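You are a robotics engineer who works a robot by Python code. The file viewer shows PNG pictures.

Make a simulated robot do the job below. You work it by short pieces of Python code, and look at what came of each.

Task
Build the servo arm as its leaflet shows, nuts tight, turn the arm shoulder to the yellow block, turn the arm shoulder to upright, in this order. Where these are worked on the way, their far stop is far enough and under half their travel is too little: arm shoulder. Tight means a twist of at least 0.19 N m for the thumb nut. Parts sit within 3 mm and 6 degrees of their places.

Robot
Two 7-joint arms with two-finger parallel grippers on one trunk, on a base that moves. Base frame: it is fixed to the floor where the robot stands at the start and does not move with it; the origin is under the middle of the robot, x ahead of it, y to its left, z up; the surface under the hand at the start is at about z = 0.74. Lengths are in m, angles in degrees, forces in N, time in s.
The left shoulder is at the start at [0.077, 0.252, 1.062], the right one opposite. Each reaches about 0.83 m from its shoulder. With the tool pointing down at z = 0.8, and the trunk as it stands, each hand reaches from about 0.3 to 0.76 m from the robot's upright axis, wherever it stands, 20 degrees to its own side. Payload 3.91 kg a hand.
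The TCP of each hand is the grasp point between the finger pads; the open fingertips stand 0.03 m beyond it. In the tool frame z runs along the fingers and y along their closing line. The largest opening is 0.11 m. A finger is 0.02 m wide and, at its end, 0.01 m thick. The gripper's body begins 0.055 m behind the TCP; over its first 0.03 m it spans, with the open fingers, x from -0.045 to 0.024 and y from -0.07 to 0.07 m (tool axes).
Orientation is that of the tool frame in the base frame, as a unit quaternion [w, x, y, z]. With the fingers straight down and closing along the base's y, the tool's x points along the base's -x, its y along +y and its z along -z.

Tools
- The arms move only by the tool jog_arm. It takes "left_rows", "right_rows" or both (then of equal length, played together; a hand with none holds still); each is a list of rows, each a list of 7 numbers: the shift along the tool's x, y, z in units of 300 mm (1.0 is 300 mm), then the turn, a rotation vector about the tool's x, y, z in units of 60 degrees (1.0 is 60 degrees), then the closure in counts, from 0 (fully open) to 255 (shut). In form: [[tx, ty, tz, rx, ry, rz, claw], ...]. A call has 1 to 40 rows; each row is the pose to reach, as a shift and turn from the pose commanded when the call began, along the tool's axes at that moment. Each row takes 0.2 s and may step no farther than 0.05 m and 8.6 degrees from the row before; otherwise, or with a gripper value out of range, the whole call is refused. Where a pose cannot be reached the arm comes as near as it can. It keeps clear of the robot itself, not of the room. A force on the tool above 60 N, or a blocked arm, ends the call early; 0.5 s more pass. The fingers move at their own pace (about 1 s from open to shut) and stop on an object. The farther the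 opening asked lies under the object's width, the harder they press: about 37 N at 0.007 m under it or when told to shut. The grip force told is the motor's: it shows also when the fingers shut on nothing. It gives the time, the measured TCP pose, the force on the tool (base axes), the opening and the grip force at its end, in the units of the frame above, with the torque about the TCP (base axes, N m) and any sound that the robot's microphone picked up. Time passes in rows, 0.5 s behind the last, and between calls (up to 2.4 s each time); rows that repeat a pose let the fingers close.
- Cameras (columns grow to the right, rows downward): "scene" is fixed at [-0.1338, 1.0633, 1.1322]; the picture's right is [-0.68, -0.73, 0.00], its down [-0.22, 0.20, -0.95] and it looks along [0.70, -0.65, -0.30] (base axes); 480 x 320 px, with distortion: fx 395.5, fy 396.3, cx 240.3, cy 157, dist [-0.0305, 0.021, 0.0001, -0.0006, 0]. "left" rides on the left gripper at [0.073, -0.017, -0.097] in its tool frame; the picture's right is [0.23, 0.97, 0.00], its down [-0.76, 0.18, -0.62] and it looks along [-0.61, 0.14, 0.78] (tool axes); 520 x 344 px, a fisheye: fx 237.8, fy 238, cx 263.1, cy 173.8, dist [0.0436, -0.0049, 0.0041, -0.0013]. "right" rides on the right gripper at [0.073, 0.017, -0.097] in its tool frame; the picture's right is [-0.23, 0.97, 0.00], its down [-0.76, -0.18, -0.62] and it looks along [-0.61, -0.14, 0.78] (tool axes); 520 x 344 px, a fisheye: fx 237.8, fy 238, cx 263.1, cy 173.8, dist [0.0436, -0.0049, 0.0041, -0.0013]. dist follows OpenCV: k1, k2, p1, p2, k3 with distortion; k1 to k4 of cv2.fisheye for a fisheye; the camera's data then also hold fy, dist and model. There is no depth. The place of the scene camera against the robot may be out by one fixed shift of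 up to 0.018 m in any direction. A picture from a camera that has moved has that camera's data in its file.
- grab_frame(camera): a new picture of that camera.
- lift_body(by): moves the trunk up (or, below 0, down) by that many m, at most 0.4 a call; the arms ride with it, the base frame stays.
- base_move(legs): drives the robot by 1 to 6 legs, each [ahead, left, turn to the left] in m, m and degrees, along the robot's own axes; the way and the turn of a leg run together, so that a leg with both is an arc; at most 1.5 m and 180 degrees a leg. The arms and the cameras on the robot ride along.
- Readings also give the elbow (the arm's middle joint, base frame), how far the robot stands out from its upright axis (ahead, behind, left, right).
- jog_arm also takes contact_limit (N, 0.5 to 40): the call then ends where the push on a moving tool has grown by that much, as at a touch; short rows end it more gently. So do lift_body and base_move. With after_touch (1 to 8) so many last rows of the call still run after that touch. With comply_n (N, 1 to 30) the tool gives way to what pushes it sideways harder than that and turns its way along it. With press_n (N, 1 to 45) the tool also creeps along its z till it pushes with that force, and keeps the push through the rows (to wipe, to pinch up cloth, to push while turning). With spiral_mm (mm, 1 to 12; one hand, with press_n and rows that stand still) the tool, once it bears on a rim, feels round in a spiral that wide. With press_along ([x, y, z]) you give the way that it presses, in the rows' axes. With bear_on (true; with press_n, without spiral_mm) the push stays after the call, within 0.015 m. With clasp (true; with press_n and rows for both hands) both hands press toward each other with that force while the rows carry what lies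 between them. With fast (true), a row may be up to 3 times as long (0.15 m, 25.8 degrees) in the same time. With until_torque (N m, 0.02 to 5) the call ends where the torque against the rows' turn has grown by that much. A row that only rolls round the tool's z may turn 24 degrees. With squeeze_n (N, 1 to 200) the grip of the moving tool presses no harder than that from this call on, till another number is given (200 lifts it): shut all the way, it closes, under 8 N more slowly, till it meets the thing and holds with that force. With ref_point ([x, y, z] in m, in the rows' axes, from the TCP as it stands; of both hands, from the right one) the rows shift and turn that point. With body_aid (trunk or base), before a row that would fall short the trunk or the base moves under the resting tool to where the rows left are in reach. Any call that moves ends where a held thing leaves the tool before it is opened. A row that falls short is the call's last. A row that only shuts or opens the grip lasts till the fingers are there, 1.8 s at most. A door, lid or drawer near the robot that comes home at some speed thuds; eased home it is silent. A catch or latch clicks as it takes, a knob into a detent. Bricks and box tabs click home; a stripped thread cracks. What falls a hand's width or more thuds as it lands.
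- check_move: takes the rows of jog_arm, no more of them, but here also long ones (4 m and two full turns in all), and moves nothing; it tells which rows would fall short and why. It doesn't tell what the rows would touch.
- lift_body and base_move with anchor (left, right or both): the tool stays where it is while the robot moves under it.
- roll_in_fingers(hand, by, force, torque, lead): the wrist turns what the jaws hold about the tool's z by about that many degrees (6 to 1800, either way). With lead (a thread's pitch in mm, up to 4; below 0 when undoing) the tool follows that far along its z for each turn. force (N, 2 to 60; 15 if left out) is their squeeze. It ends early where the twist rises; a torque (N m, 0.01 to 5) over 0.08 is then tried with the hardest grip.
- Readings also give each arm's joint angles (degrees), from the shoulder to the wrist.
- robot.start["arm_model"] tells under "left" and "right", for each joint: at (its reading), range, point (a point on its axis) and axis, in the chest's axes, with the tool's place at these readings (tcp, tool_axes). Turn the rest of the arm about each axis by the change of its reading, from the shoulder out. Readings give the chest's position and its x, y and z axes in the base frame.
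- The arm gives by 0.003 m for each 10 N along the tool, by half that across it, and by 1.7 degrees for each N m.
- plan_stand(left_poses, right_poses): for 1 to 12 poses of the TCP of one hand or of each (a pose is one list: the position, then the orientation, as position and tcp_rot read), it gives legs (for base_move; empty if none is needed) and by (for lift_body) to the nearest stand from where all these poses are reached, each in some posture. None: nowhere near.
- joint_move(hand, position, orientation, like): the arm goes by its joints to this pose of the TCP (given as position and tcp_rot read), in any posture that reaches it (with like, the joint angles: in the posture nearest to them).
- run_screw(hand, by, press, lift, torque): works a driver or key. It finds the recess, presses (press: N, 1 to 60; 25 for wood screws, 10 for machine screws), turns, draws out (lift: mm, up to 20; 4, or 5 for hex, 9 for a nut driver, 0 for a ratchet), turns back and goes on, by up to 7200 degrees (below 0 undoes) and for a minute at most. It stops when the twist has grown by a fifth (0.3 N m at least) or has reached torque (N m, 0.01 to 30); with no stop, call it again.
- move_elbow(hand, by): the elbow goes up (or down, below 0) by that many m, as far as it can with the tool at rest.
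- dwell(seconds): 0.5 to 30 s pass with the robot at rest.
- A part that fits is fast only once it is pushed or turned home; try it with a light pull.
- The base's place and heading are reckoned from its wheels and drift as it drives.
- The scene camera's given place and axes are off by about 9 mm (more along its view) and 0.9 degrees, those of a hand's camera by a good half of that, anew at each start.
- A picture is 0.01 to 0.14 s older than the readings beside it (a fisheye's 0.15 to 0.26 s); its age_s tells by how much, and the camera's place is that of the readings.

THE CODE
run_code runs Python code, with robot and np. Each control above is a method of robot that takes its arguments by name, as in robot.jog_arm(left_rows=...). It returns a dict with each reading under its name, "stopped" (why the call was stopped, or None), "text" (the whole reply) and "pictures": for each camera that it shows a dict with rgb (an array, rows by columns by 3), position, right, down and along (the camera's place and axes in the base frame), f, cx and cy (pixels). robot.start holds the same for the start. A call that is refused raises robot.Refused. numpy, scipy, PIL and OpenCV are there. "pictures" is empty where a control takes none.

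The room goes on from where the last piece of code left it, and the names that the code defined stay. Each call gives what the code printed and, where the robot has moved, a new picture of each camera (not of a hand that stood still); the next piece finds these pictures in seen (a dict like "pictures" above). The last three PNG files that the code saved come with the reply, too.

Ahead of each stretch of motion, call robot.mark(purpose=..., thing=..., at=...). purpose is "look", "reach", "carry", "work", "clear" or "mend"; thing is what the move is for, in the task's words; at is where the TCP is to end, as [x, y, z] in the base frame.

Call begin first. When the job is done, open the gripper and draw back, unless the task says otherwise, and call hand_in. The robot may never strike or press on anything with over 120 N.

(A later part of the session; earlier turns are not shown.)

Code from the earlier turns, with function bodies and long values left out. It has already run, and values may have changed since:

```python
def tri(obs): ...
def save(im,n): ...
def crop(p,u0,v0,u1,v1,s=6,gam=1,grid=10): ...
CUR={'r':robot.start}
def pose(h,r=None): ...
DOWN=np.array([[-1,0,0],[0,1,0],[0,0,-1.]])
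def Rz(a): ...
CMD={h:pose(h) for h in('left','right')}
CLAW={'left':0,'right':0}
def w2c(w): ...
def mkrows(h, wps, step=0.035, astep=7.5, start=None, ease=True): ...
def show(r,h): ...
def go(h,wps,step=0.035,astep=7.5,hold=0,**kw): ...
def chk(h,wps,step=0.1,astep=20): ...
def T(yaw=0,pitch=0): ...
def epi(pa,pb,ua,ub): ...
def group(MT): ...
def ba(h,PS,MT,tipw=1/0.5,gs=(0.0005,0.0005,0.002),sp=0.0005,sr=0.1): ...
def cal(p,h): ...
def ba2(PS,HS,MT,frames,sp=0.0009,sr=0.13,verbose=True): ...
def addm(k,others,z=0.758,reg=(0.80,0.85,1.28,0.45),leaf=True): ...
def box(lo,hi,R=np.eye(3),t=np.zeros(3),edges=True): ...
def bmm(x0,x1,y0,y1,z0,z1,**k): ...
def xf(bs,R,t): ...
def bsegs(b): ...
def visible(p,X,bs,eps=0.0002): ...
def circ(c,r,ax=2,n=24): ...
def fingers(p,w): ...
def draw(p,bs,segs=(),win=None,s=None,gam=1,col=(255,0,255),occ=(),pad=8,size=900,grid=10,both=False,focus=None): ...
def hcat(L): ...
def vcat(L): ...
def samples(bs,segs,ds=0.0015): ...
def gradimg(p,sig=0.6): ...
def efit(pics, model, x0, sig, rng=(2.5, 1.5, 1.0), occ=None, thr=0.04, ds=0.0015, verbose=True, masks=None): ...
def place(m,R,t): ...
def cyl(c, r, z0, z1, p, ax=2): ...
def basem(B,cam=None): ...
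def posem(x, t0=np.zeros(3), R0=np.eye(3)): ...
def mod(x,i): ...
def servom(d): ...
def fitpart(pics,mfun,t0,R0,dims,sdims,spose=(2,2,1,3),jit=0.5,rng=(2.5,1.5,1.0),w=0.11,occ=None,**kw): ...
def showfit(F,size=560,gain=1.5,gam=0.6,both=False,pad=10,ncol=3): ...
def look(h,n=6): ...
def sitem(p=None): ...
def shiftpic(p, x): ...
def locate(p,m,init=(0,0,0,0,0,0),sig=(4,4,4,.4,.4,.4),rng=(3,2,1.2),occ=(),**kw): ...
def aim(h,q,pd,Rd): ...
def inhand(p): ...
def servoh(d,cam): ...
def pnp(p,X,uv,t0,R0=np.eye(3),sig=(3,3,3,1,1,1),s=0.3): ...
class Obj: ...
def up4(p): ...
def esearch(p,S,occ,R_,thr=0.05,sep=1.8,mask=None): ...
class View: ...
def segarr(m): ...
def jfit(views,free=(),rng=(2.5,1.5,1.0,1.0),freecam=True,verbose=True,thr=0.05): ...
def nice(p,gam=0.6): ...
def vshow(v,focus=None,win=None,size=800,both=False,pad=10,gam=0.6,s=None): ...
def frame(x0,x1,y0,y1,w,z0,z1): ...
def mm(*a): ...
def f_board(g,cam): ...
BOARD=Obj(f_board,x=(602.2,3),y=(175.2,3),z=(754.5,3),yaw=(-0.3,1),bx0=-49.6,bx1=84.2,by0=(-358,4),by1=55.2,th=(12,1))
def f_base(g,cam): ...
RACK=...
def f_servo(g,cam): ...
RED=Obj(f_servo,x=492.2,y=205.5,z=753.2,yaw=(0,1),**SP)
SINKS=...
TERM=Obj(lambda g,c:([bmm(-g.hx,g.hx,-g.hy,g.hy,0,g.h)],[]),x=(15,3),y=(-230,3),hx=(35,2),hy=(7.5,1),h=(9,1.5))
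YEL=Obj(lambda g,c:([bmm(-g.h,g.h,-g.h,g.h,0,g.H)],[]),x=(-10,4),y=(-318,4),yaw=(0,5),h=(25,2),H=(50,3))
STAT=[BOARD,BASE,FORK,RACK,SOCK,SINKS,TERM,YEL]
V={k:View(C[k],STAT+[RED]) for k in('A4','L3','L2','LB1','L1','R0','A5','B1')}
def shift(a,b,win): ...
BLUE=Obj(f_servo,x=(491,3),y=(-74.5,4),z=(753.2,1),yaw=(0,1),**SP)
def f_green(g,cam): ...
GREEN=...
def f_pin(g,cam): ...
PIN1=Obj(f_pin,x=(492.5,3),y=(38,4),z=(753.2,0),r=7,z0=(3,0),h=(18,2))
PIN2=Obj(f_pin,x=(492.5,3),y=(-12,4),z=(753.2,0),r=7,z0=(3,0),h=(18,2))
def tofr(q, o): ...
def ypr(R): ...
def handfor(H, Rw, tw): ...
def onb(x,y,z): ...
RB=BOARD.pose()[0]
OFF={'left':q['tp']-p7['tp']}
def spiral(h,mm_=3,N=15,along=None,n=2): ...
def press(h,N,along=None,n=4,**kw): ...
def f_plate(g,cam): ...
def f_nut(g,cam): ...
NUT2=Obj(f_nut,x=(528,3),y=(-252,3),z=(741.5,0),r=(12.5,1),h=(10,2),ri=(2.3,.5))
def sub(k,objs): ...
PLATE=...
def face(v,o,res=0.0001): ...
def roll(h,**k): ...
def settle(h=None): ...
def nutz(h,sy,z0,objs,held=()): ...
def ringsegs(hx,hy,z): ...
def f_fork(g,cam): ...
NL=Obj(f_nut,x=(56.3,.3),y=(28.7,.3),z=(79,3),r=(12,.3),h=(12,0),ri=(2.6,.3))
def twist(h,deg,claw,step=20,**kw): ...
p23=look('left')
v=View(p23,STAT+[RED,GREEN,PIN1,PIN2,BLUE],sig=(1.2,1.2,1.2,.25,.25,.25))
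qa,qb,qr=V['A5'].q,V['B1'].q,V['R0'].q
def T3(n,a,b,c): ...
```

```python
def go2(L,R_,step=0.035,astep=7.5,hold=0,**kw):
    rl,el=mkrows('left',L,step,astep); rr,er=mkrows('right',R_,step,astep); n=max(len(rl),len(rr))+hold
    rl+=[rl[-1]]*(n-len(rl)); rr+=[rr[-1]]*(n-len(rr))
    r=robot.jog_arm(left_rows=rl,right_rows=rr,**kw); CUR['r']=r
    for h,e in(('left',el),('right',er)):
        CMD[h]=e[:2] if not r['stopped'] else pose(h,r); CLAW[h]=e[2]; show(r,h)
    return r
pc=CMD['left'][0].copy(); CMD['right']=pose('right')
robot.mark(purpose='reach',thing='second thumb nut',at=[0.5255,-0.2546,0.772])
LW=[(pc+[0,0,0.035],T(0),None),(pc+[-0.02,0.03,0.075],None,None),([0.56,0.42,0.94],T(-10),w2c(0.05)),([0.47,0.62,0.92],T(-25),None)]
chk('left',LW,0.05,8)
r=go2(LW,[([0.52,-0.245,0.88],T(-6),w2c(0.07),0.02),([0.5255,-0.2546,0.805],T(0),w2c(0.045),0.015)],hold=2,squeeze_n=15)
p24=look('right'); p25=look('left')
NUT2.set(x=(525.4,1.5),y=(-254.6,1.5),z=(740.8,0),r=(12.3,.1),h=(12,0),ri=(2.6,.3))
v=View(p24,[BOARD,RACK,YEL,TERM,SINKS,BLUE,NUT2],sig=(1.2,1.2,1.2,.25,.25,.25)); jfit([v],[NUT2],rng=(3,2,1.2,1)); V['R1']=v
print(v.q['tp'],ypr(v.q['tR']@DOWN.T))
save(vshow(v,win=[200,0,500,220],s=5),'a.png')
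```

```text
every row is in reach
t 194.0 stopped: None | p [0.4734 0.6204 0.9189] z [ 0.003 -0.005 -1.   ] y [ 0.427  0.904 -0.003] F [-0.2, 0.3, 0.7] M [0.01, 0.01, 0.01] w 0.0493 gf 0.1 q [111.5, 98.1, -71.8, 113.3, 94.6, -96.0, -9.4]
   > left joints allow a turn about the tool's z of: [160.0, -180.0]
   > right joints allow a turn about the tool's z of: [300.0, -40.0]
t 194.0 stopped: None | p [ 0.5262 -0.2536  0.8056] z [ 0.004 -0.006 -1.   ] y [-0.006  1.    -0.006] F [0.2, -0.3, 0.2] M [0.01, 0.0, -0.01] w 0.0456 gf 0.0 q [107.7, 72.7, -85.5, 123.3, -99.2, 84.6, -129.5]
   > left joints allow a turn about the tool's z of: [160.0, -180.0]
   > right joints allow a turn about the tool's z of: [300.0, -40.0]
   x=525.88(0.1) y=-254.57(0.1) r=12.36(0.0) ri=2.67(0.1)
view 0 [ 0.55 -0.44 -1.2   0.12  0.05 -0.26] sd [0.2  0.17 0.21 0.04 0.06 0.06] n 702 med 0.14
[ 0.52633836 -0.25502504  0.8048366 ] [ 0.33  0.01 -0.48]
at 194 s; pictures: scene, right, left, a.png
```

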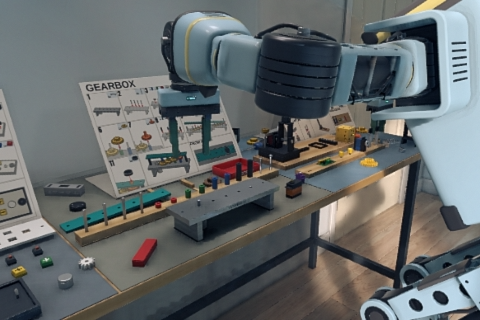

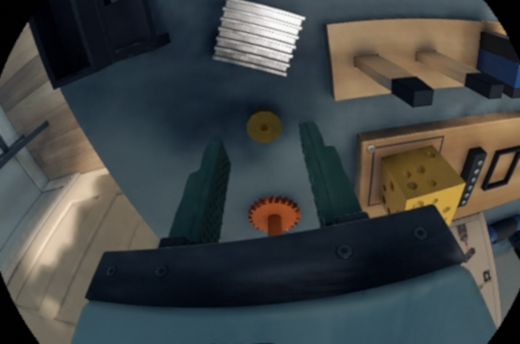

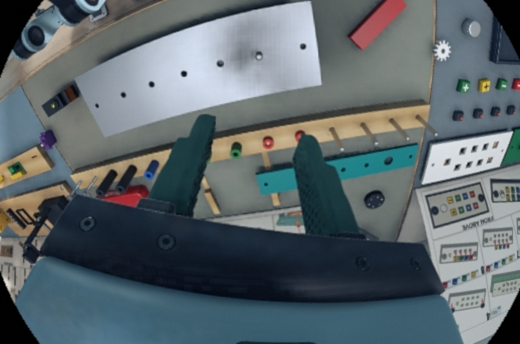

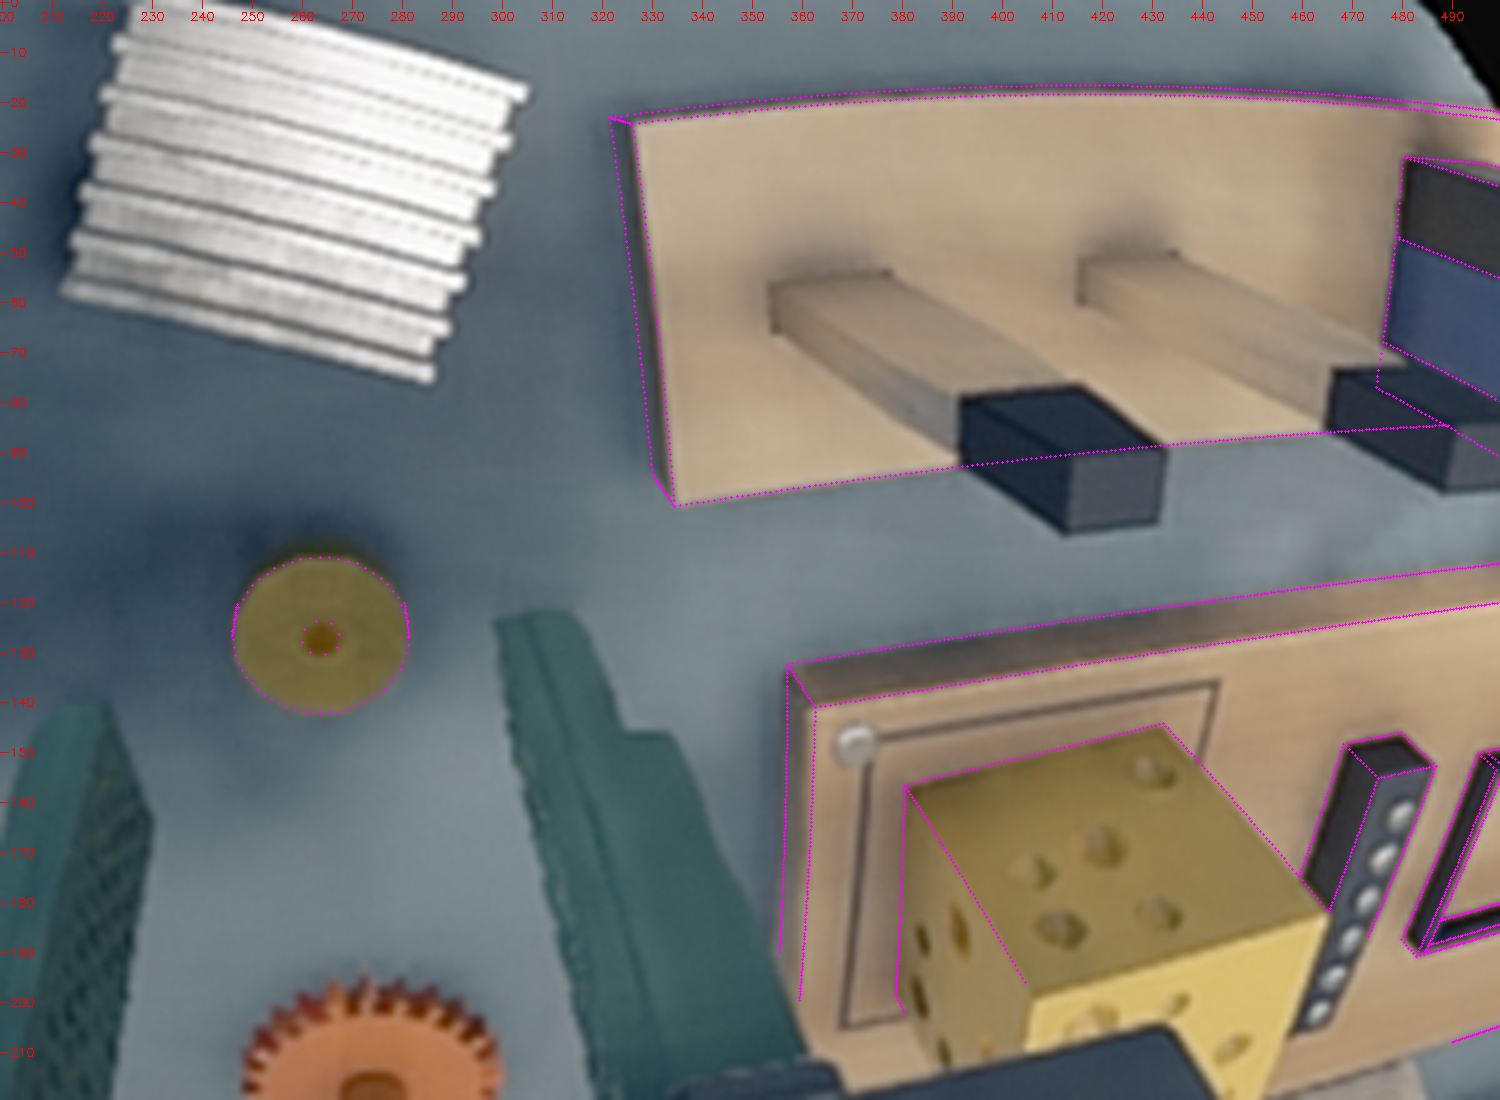

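```python
pc,Rc=aim('right',v.q,[0.5259,-0.2546,0.7725],T(0))
r=go('right',[(pc+[0,0,0.01],Rc,w2c(0.036),0.018),(pc,Rc,w2c(0.033),0.005)],squeeze_n=12,hold=1)
r=go('right',[(None,None,255)],squeeze_n=12)
assert r['right_gripper_width']>0.02
NUTR=Obj(f_nut,x=(0,1),y=(0,.5),z=(-31.7,.7),pitch=(0,1),roll=(0,.5),r=(12.3,0),h=(12,0),ri=(2.7,0))
pg,Rg=handfor(NUTR,RB,onb(56.4,-28.8,88.5))
robot.mark(purpose='carry',thing='second thumb nut',at=list(map(float,pg)))
r=go('right',[(pc+[0,0,0.015],None,None,0.008),(pc+[0.005,0.0,0.075],None,None),([0.56,-0.17,0.89],None,None),([0.645,0.07,0.91],Rg,None),(pg+[0,-0.004,0.03],Rg,None),(pg+[0,0,0.007],Rg,None,0.012)],hold=2,squeeze_n=30)
p26=look('right')
vh=View(inhand(p26),[NUTR]); jfit([vh],[NUTR],freecam=False,rng=(3,2,1,1))
v=View(p26,STAT+[PLATE,RED,NL],sig=(1.2,1.2,1.2,.25,.25,.25),held=[NUTR]); jfit([v],[PLATE],rng=(3,2,1.2,1)); V['R2']=v
NUTR.set(pitch=0,roll=0); pg,Rg=handfor(NUTR,RB,onb(56.4,-28.8,88.5))
print(v.q['tp']-pg,ypr(v.q['tR']@Rg.T))
save(hcat([vshow(v,win=[180,0,400,200],s=5),vshow(vh,size=600,pad=15)]),'a.png')
```

```text
t 195.2 stopped: None | p [ 0.5242 -0.2543  0.7723] z [ 0.     0.006 -1.   ] y [0.004 1.    0.006] F [0.4, 0.3, 0.5] M [-0.01, -0.01, -0.01] w 0.0334 gf 0.1 q [103.8, 71.9, -87.1, 121.6, -102.5, 80.3, -129.4]
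   > right joints allow a turn about the tool's z of: [300.0, -40.0]
t 196.2 stopped: None | p [ 0.5241 -0.2542  0.7722] z [ 0.     0.006 -1.   ] y [0.004 1.    0.006] F [0.0, 0.5, -0.4] M [0.0, 0.01, -0.01] w 0.0237 gf 10.4 q [103.8, 71.9, -87.1, 121.6, -102.5, 80.3, -129.4]
   > right joints allow a turn about the tool's z of: [300.0, -40.0]
t 200.7 stopped: None | p [0.6557 0.1456 0.8821] z [ 0.002 -0.002 -1.   ] y [ 0.004  1.    -0.002] F [-0.4, 0.4, 0.1] M [0.02, 0.03, 0.01] w 0.023 gf 28.8 q [119.8, -0.8, -84.8, 68.2, -94.3, 94.0, -111.2]
   > right joints allow a turn about the tool's z of: [280.0, -60.0]
   x=-0.20(0.4) y=-0.26(0.1) z=-31.23(0.5) pitch=-0.39(0.5) roll=-0.13(0.4)
view 0 [ 0.  0. -0.  0.  0.  0.] sd [0. 0. 0. 0. 0. 0.] n 53 med 0.13
   x=56.42(0.2) y=-0.56(0.2) z=67.90(0.4) yaw=1.12(0.4) pitch=-0.21(0.4) roll=-0.35(0.9) r=2.97(0.2)
view 0 [-0.19 -1.01 -0.41  0.11  0.21  0.02] sd [0.06 0.04 0.07 0.02 0.03 0.02] n 1553 med 0.14
[ 0.00021051 -0.00045086  0.0062543 ] [-0.   -0.03 -0.13]
at 201 s; pictures: scene, right, a.png
```

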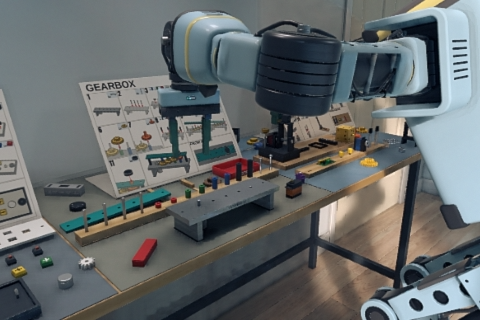

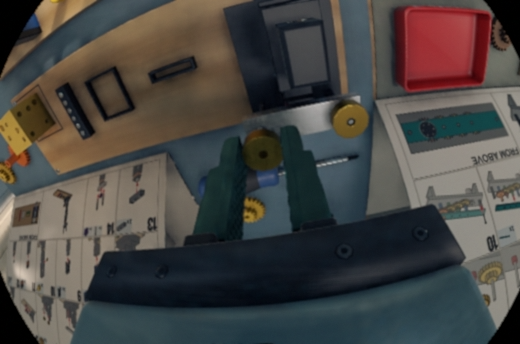

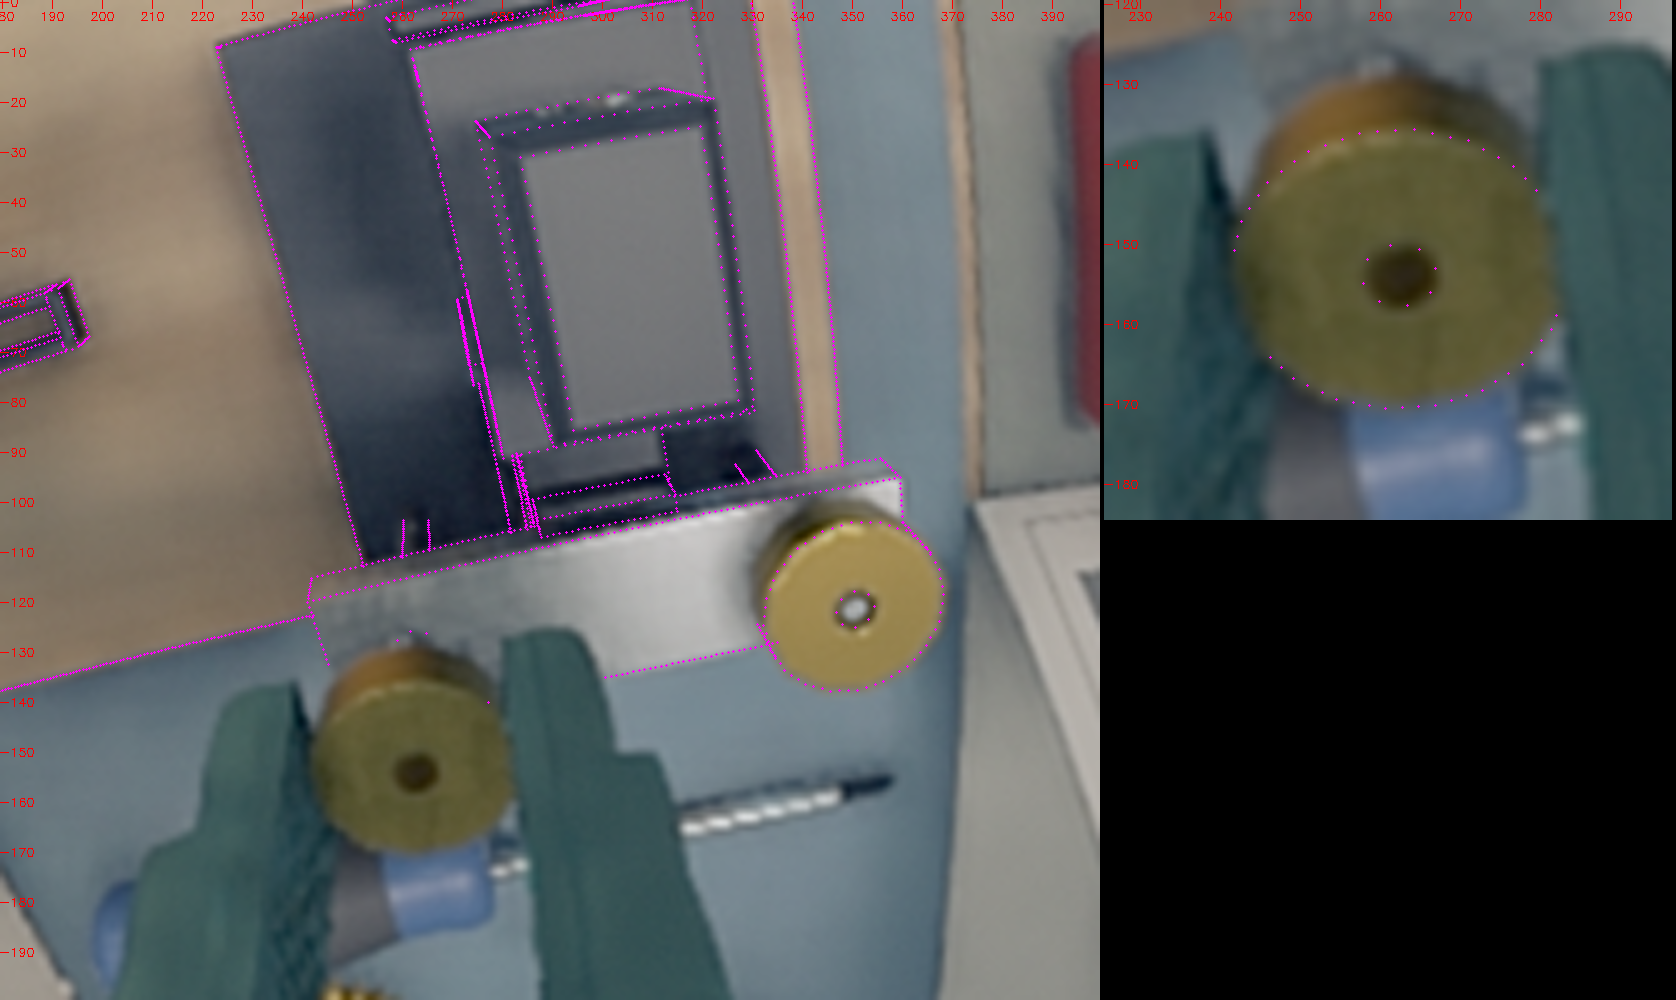

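```python
OFF['right']=v.q['tp']-p26['tp']
pc,Rc=aim('right',v.q,pg,Rg); Rc=CMD['right'][1]
r=go('right',[(pc+[0,0,0.002],Rc,None,0.003),(pc+[0,0,-0.014],Rc,None,0.002)],contact_limit=3)
print('above stud top mm',(pose('right')[0]+OFF['right']-pg)*1e3)
```

```text
t 203.1 stopped: stopped in row 10 (right hand): the force on the tool changed by as much as was asked; the commanded pose now lies on the row's line, as far along as the tool got | p [0.6571 0.1451 0.8666] z [ 0.002 -0.004 -1.   ] y [ 0.004  1.    -0.004] F [0.6, -0.2, 0.4] M [-0.07, 0.03, 0.0] w 0.0227 gf 26.2 q [118.6, -0.7, -85.7, 68.3, -95.1, 92.8, -111.1]
   > right joints allow a turn about the tool's z of: [290.0, -60.0]
   > stopped in row 10 (right hand): the force on the tool changed by as much as was asked; the commanded pose now lies on the row's line, as far along as the tool got
above stud top mm [-1.10813336 -1.7760425  -9.18907356]
at 203 s; pictures: scene, right
```

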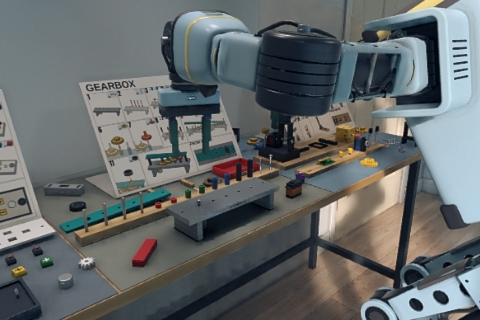

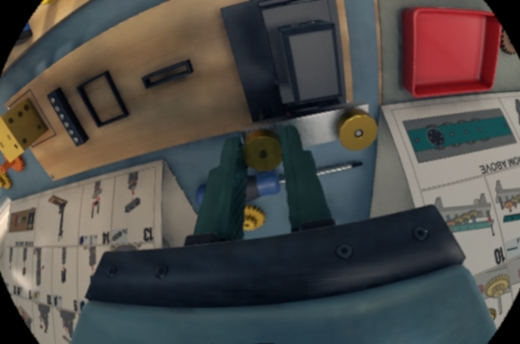

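```python
robot.mark(purpose='work',thing='second thumb nut',at=[0.657,0.146,0.862])
r=roll('right',by=1080,force=15,torque=0.27,lead=0.8); settle()
p27=look('right'); NR=Obj(f_nut,x=(56.4,.3),y=(-28.8,.3),z=(77,3),r=(12.3,.2),h=(12,0),ri=(2.6,0)); NR.parent=BOARD
v=View(p27,STAT+[RED,GREEN,PIN1,PIN2,BLUE],sig=(1.2,1.2,1.2,.25,.25,.25)); v.objs+=[PLATE,NL,NR]; jfit([v],[PLATE,NL,NR],rng=(3,2,1,1)); print(v.q['tp'])
save(vshow(v,focus=[NL,NR,PLATE],size=900,pad=20,both=True),'a.png')
```

```text
t 276.6 stopped: None | p [0.6585 0.1458 0.863 ] z [ 0.01  -0.012 -1.   ] y [ 0.56  -0.828  0.015] F [0.4, 0.8, -0.6] M [-0.02, 0.03, 0.02] w 0.0353 gf 0.1 q [117.5, -1.1, -84.8, 68.1, -97.0, 93.6, 34.5]
   > fingers rolled: 1046.0
   > strokes: 9
   x=56.17(0.2) y=-0.34(0.1) z=67.78(0.3) yaw=-0.50(0.4) pitch=0.34(0.4) roll=0.05(0.9) r=3.00(0.3)
   x=56.51(0.3) y=29.11(0.1) z=76.56(0.5) r=12.33(0.1) ri=2.60(0.3)
   x=56.34(0.3) y=-28.82(0.1) z=77.06(0.4) r=12.11(0.1)
view 0 [-0.99 -1.74 -0.64  0.07  0.01  0.11] sd [0.13 0.11 0.11 0.03 0.04 0.03] n 1069 med 0.24
[0.65754825 0.14582577 0.86253233]
at 277 s; pictures: scene, right, a.png
```

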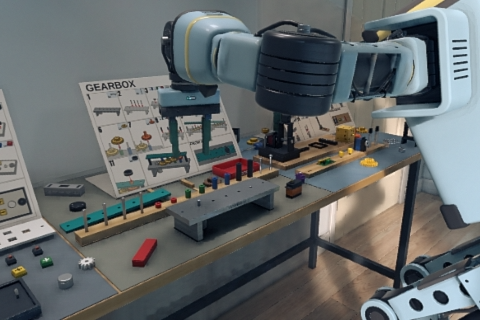

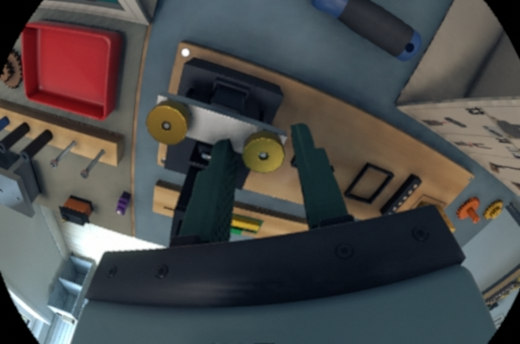

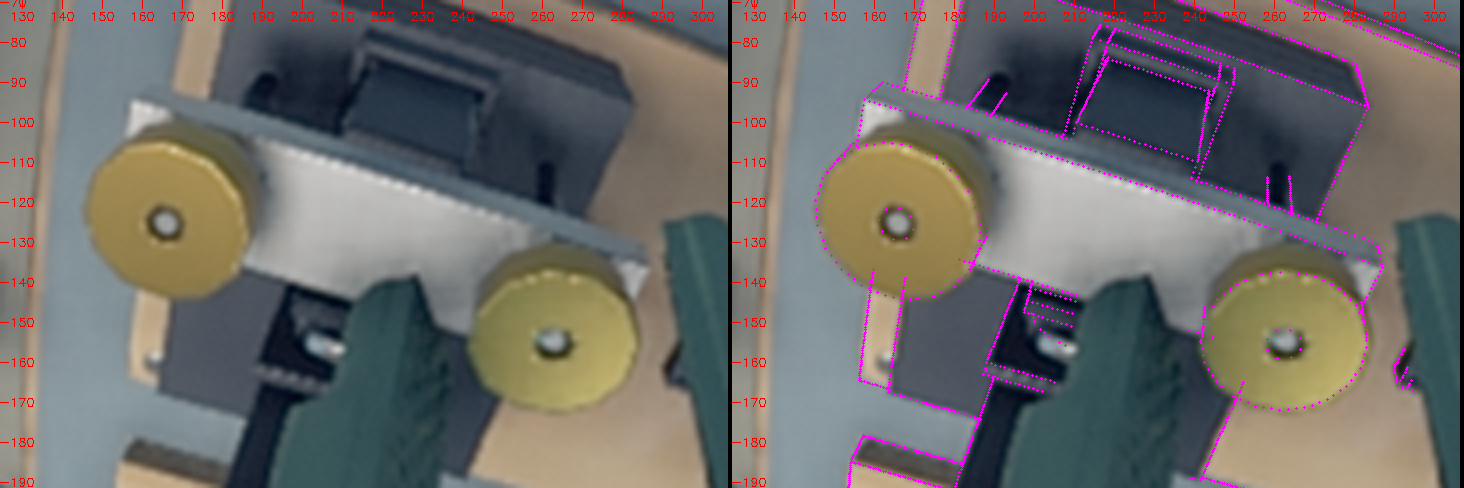

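```python
r=roll('right',by=900,force=15,torque=0.27,lead=0.6); settle()
def nutcheck(h):
    p=look(h); v=View(p,STAT+[RED,GREEN,PIN1,PIN2,BLUE],sig=(1.2,1.2,1.2,.25,.25,.25)); jfit([v],rng=(3,2,1),verbose=False); v.objs+=[PLATE,NL,NR]; jfit([v],[PLATE,NL,NR],rng=(3,2,1,1)); print(v.q['tp'])
    save(vshow(v,focus=[NL,NR,PLATE],size=800,pad=20,both=True),'a.png'); return v
NR.set(z=(76.3,3)); PLATE.set(roll=(0,2))
v=nutcheck('right')
```

```text
t 303.0 stopped: the twist at the wrist rose to the torque asked for | p [0.657  0.1464 0.8629] z [ 0.012 -0.004 -1.   ] y [ 0.601 -0.799  0.011] F [0.2, 0.2, 0.9] M [-0.04, -0.01, 0.03] w 0.0375 gf 0.1 q [117.5, -0.8, -84.9, 68.6, -97.0, 93.1, 31.9]
   > fingers rolled: 170.0
   > strokes: 4
   > stopped: the twist at the wrist rose to the torque asked for
   x=56.24(0.1) y=-0.37(0.1) z=67.83(0.3) yaw=-0.44(0.6) pitch=0.32(0.4) roll=-0.41(1.3) r=3.00(0.3)
   x=56.49(0.3) y=29.09(0.1) z=76.47(0.5) r=12.33(0.1) ri=2.60(0.3)
   x=56.37(0.3) y=-28.92(0.1) z=76.97(0.5) r=12.09(0.1)
view 0 [-0.43 -1.67 -1.46 -0.   -0.05 -0.06] sd [0.13 0.11 0.11 0.03 0.04 0.03] n 1045 med 0.24
[0.65733601 0.14548858 0.86182586]
at 304 s; pictures: scene, a.png
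```

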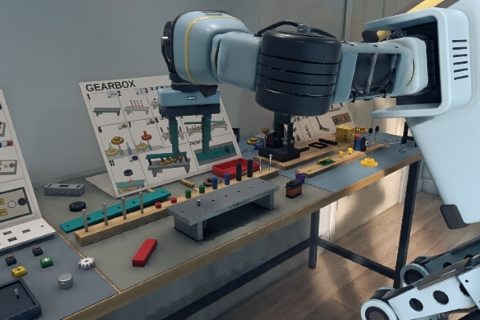

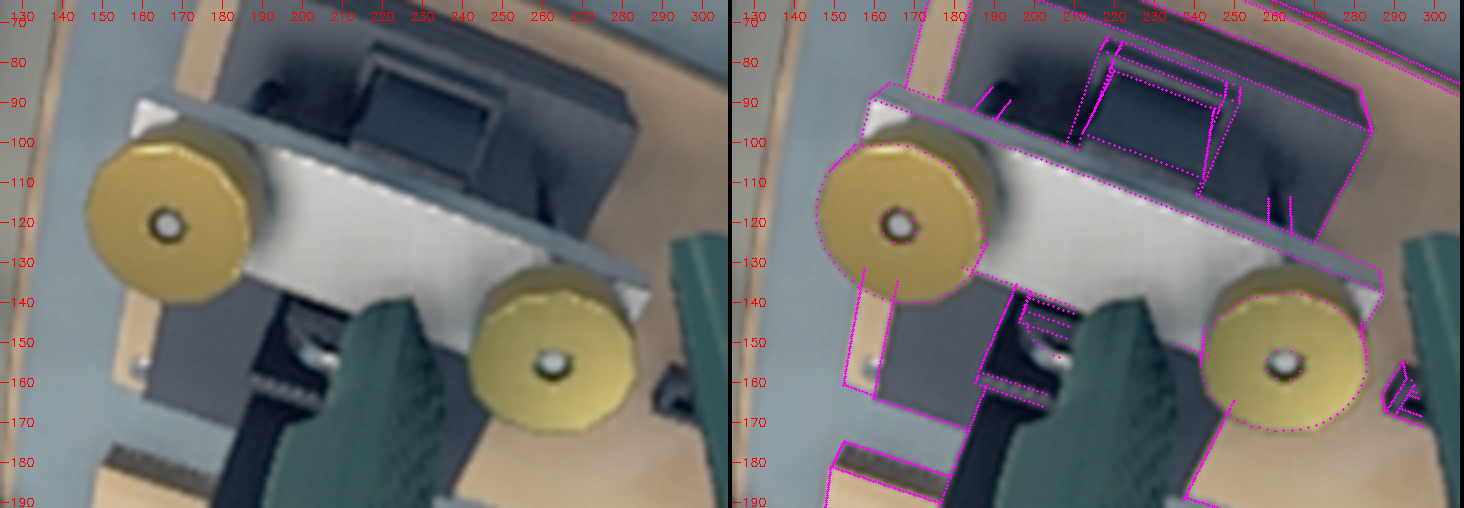

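```python
NRv=v
pd=onb(56.4,28.8,76.3+2+28.9); 
Rd=Rz(ypr(v.q['tR']@DOWN.T)[0])@DOWN
pc,Rc=aim('right',v.q,pd,Rd); p0_=CMD['right'][0].copy()
robot.mark(purpose='reach',thing='first thumb nut',at=list(map(float,pd)))
r=go('right',[(p0_+[0,0,0.019],None,None,0.01),(pc+[0,0,0.019],Rc,None,0.02),(pc+[0,0,0.004],None,None,0.008),(pc,None,None,0.003)],hold=2,contact_limit=5)
v=nutcheck('right'); print(v.q['tp']-pd)
```

```text
t 308.2 stopped: None | p [0.6576 0.2044 0.8624] z [ 0.004  0.001 -1.   ] y [ 0.599 -0.8    0.001] F [0.3, -0.7, 0.2] M [0.04, -0.02, 0.0] w 0.0375 gf 0.0 q [118.1, -11.9, -85.0, 54.4, -96.9, 92.3, 29.0]
   > right joints allow a turn about the tool's z of: [140.0, -200.0]
   x=56.73(0.2) y=-0.04(0.2) z=68.21(0.4) yaw=-0.84(0.3) pitch=-0.04(0.4) roll=0.16(0.6) r=3.00(0.3)
   x=56.40(0.3) y=28.60(0.1) z=75.99(0.5) r=12.32(0.1) ri=2.60(0.3)
   x=56.30(0.2) y=-28.72(0.3) z=76.84(0.4) r=12.32(0.1)
view 0 [-0.08 -1.37 -1.28  0.03  0.09  0.07] sd [0.2  0.18 0.21 0.05 0.07 0.05] n 765 med 0.26
[0.65745311 0.20317638 0.86244467]
[-0.00016237 -0.00021394 -0.00012296]
at 308 s; pictures: scene, right, a.png
```

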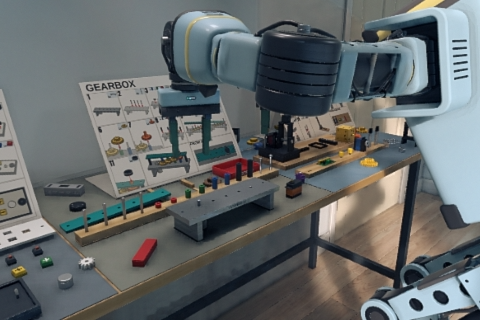

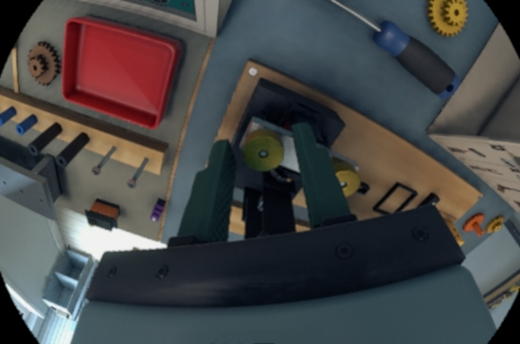

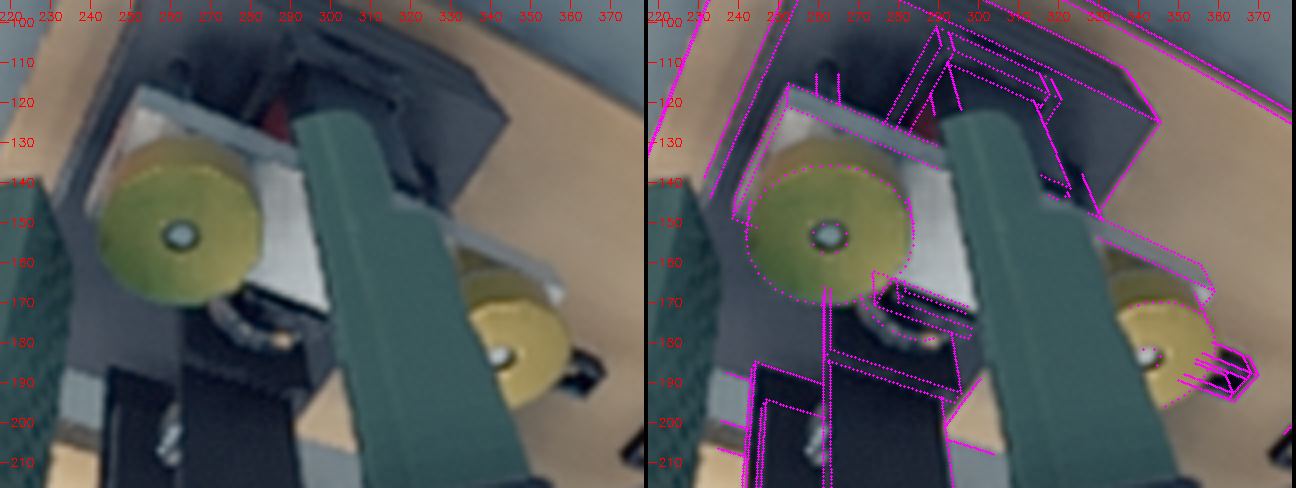

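```python
robot.mark(purpose='work',thing='first thumb nut',at=list(map(float,pd)))
r=roll('right',by=360,force=15,torque=0.27,lead=0.4); settle()
v=nutcheck('right')
```

```text
t 333.9 stopped: the twist at the wrist rose to the torque asked for | p [0.6583 0.2043 0.8637] z [-0.001 -0.007 -1.   ] y [ 0.698 -0.716  0.004] F [0.1, 0.0, 0.2] M [0.03, -0.01, 0.0] w 0.0375 gf 0.1 q [119.0, -12.5, -86.4, 53.3, -95.1, 91.9, 21.2]
   > fingers rolled: 170.0
   > strokes: 4
   > stopped: the twist at the wrist rose to the torque asked for
   x=56.48(0.2) y=-0.29(0.2) z=67.88(0.5) yaw=-0.79(0.3) pitch=-0.13(0.4) roll=-0.07(0.6) r=3.00(0.3)
   x=56.48(0.3) y=28.54(0.2) z=76.09(0.5) r=12.42(0.1) ri=2.85(0.2)
   x=56.62(0.2) y=-28.93(0.3) z=77.93(0.4) r=12.42(0.2)
view 0 [ 0.43 -0.93 -0.57 -0.11  0.03  0.18] sd [0.22 0.19 0.26 0.05 0.07 0.06] n 619 med 0.24
[0.65800504 0.20327156 0.86279267]
at 334 s; pictures: scene, right, a.png
```

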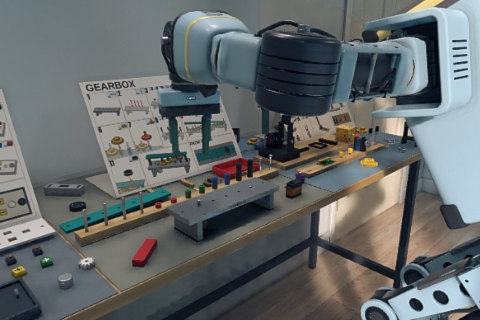

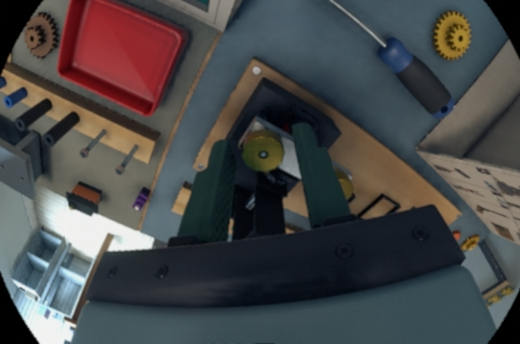

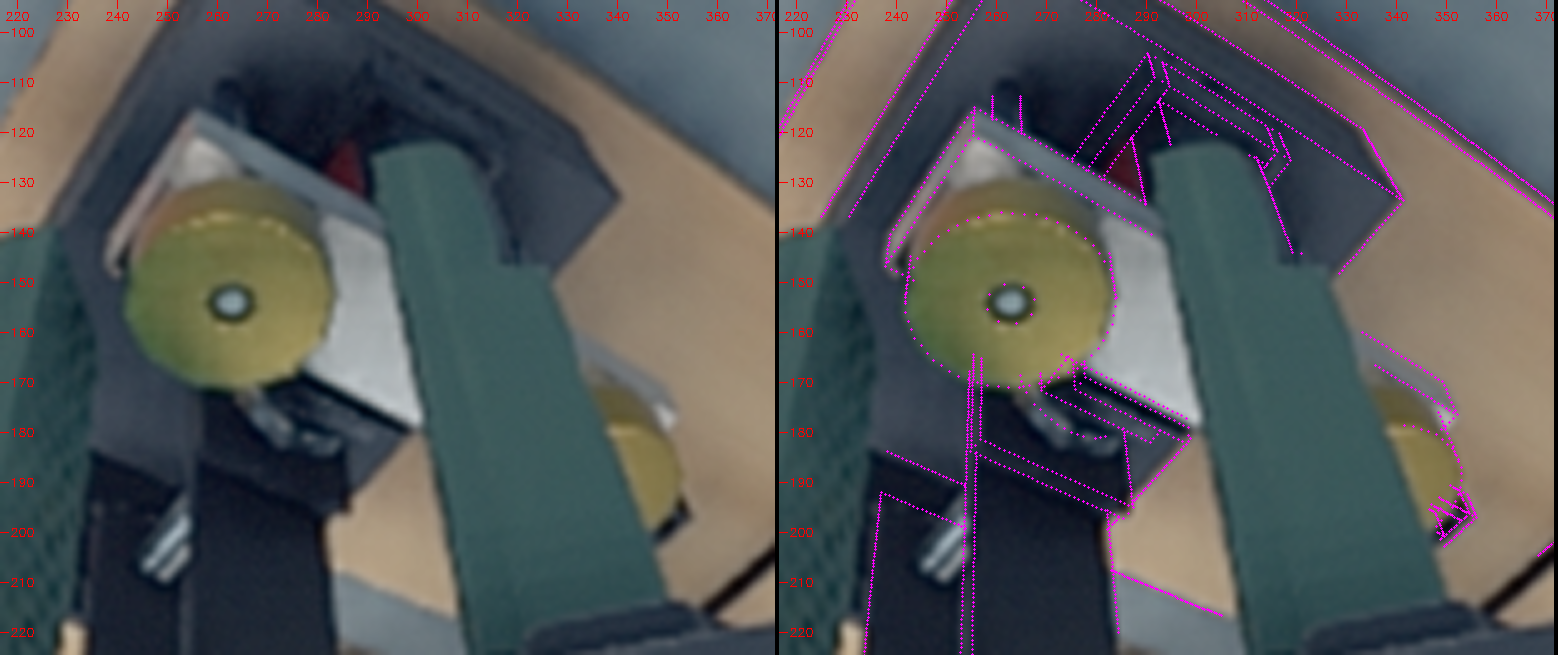

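```python
p0_=CMD['right'][0].copy()
Rgb=T(-90,-8)
def tcpfor(tip,R): return np.array(tip)-R[:,2]*0.0288
gpos=tcpfor([0.491,0.115,0.7544+0.0007+0.0014],Rgb); print(gpos)
W=[(p0_+[0,0,0.02],None,None,0.01),(p0_+[0,-0.01,0.05],None,None),([0.645,0.13,0.915],T(-120,-3),None),([0.55,0.108,0.88],T(-98,-7),w2c(0.045)),(gpos+[0,0,0.03],Rgb,None)]
chk('right',W+[(gpos,Rgb,None),([0.55,0.08,0.83],Rgb,None),([0.611,0.065,0.795],Rgb,None)],0.05,8)
robot.mark(purpose='reach',thing='green board',at=list(map(float,gpos)))
r=go('right',W,hold=2,squeeze_n=15)
p28=look('right'); GREEN.v0=dict(GREEN.v)
v=View(p28,STAT+[GREEN,PIN1,PIN2,BLUE],sig=(1.2,1.2,1.2,.25,.25,.25)); jfit([v],rng=(3,2,1.2,1)); V['R3']=v
print(v.q['tp']-gpos,ypr(v.q['tR']@Rgb.T))
save(vshow(v,focus=[GREEN],size=800,pad=40,both=True),'a.png')
```

```text
[0.491      0.11099181 0.78501972]
every row is in reach
t 337.2 stopped: None | p [0.4903 0.1112 0.8142] z [ 0.003  0.141 -0.99 ] y [ 1.    -0.003  0.003] F [-0.2, 0.3, -0.3] M [0.0, 0.0, -0.01] w 0.0456 gf 0.1 q [109.8, 15.7, -89.1, 114.9, -103.2, 84.8, 8.9]
   > right joints allow a turn about the tool's z of: [170.0, -180.0]
view 0 [ 0.9  -0.78 -1.88 -0.08 -0.17 -0.2 ] sd [0.13 0.11 0.08 0.03 0.04 0.04] n 961 med 0.22
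[-0.00105192 -0.00146133  0.02858183] [-0.34 -0.27 -0.16]
at 337 s; pictures: scene, right, a.png
```

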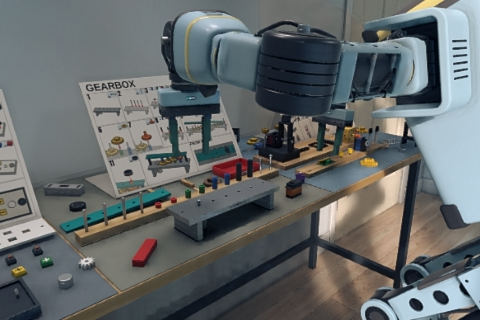

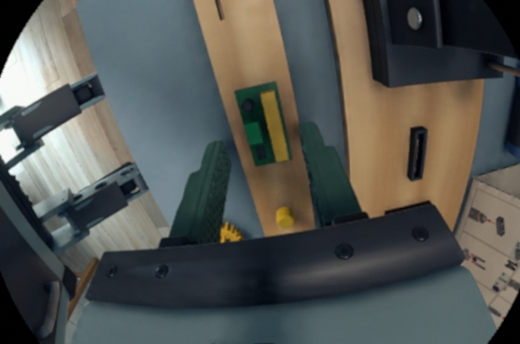

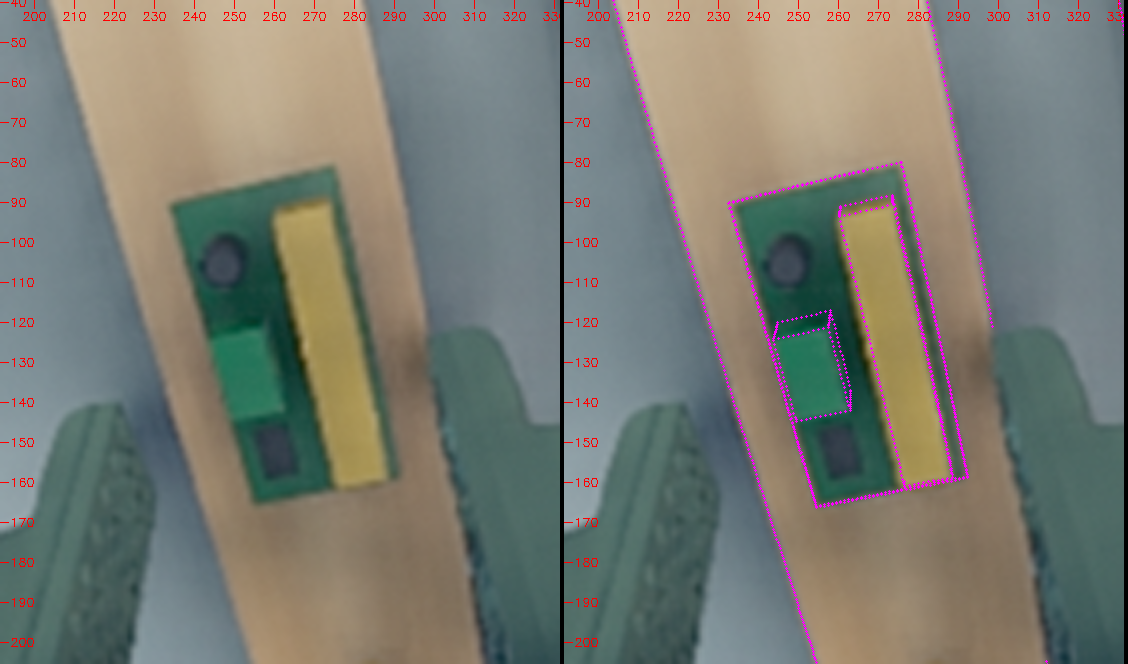

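```python
OFF['right']=v.q['tp']-p28['tp']
pc,Rc=aim('right',v.q,gpos,Rgb)
r=go('right',[(pc+[0,0,0.016],Rc,w2c(0.029),0.008),(pc+[0,0,0.011],Rc,w2c(0.029),0.004),(pc+[0,0,-0.007],Rc,None,0.003)],contact_limit=3,squeeze_n=15)
print('above plan mm',(pose('right')[0]+OFF['right']-gpos)*1e3)
dz=(pose('right')[0]+OFF['right']-gpos)[2]
if abs(dz)<0.0035:
    r=go('right',[(None,None,255)],squeeze_n=12); settle()
    p29=look('right'); v=View(p29,STAT+[GREEN,PIN1,PIN2,BLUE],sig=(1.2,1.2,1.2,.25,.25,.25)); jfit([v],rng=(3,2,1.2,1)); V['R4']=v
    R,t=tofr(v.q,GREEN); print(v.q['tp']-gpos,t,ypr(R)); save(vshow(v,focus=[GREEN],size=800,pad=30,both=True),'a.png')
```

```text
t 339.8 stopped: stopped in row 10 (right hand): the force on the tool changed by as much as was asked; the commanded pose now lies on the row's line, as far along as the tool got | p [0.4913 0.1132 0.7852] z [-0.005  0.145 -0.989] y [ 1.     0.005 -0.004] F [0.2, -0.1, 0.7] M [-0.02, 0.0, 0.06] w 0.0292 gf 0.0 q [107.1, 15.7, -91.2, 113.0, -106.3, 82.5, 7.1]
   > right joints allow a turn about the tool's z of: [180.0, -180.0]
   > stopped in row 10 (right hand): the force on the tool changed by as much as was asked; the commanded pose now lies on the row's line, as far along as the tool got
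above plan mm [ 1.4215532   1.07134332 -1.52750601]
t 340.6 stopped: None | p [0.4911 0.1132 0.7855] z [-0.005  0.145 -0.989] y [ 1.     0.005 -0.004] F [0.3, -0.1, 0.0] M [0.01, -0.01, 0.0] w 0.0247 gf 9.7 q [107.2, 15.7, -91.2, 113.1, -106.3, 82.6, 7.2]
   > right joints allow a turn about the tool's z of: [180.0, -180.0]
view 0 [-0.39 -1.54 -1.76  0.04 -0.15 -0.1 ] sd [0.12 0.11 0.06 0.03 0.04 0.05] n 878 med 0.25
[ 0.00009294  0.00053722 -0.00016639] [ 0.00103031 -0.00006343 -0.03125969] [89.87 -0.04 -8.17]
at 341 s; pictures: scene, right, a.png
```

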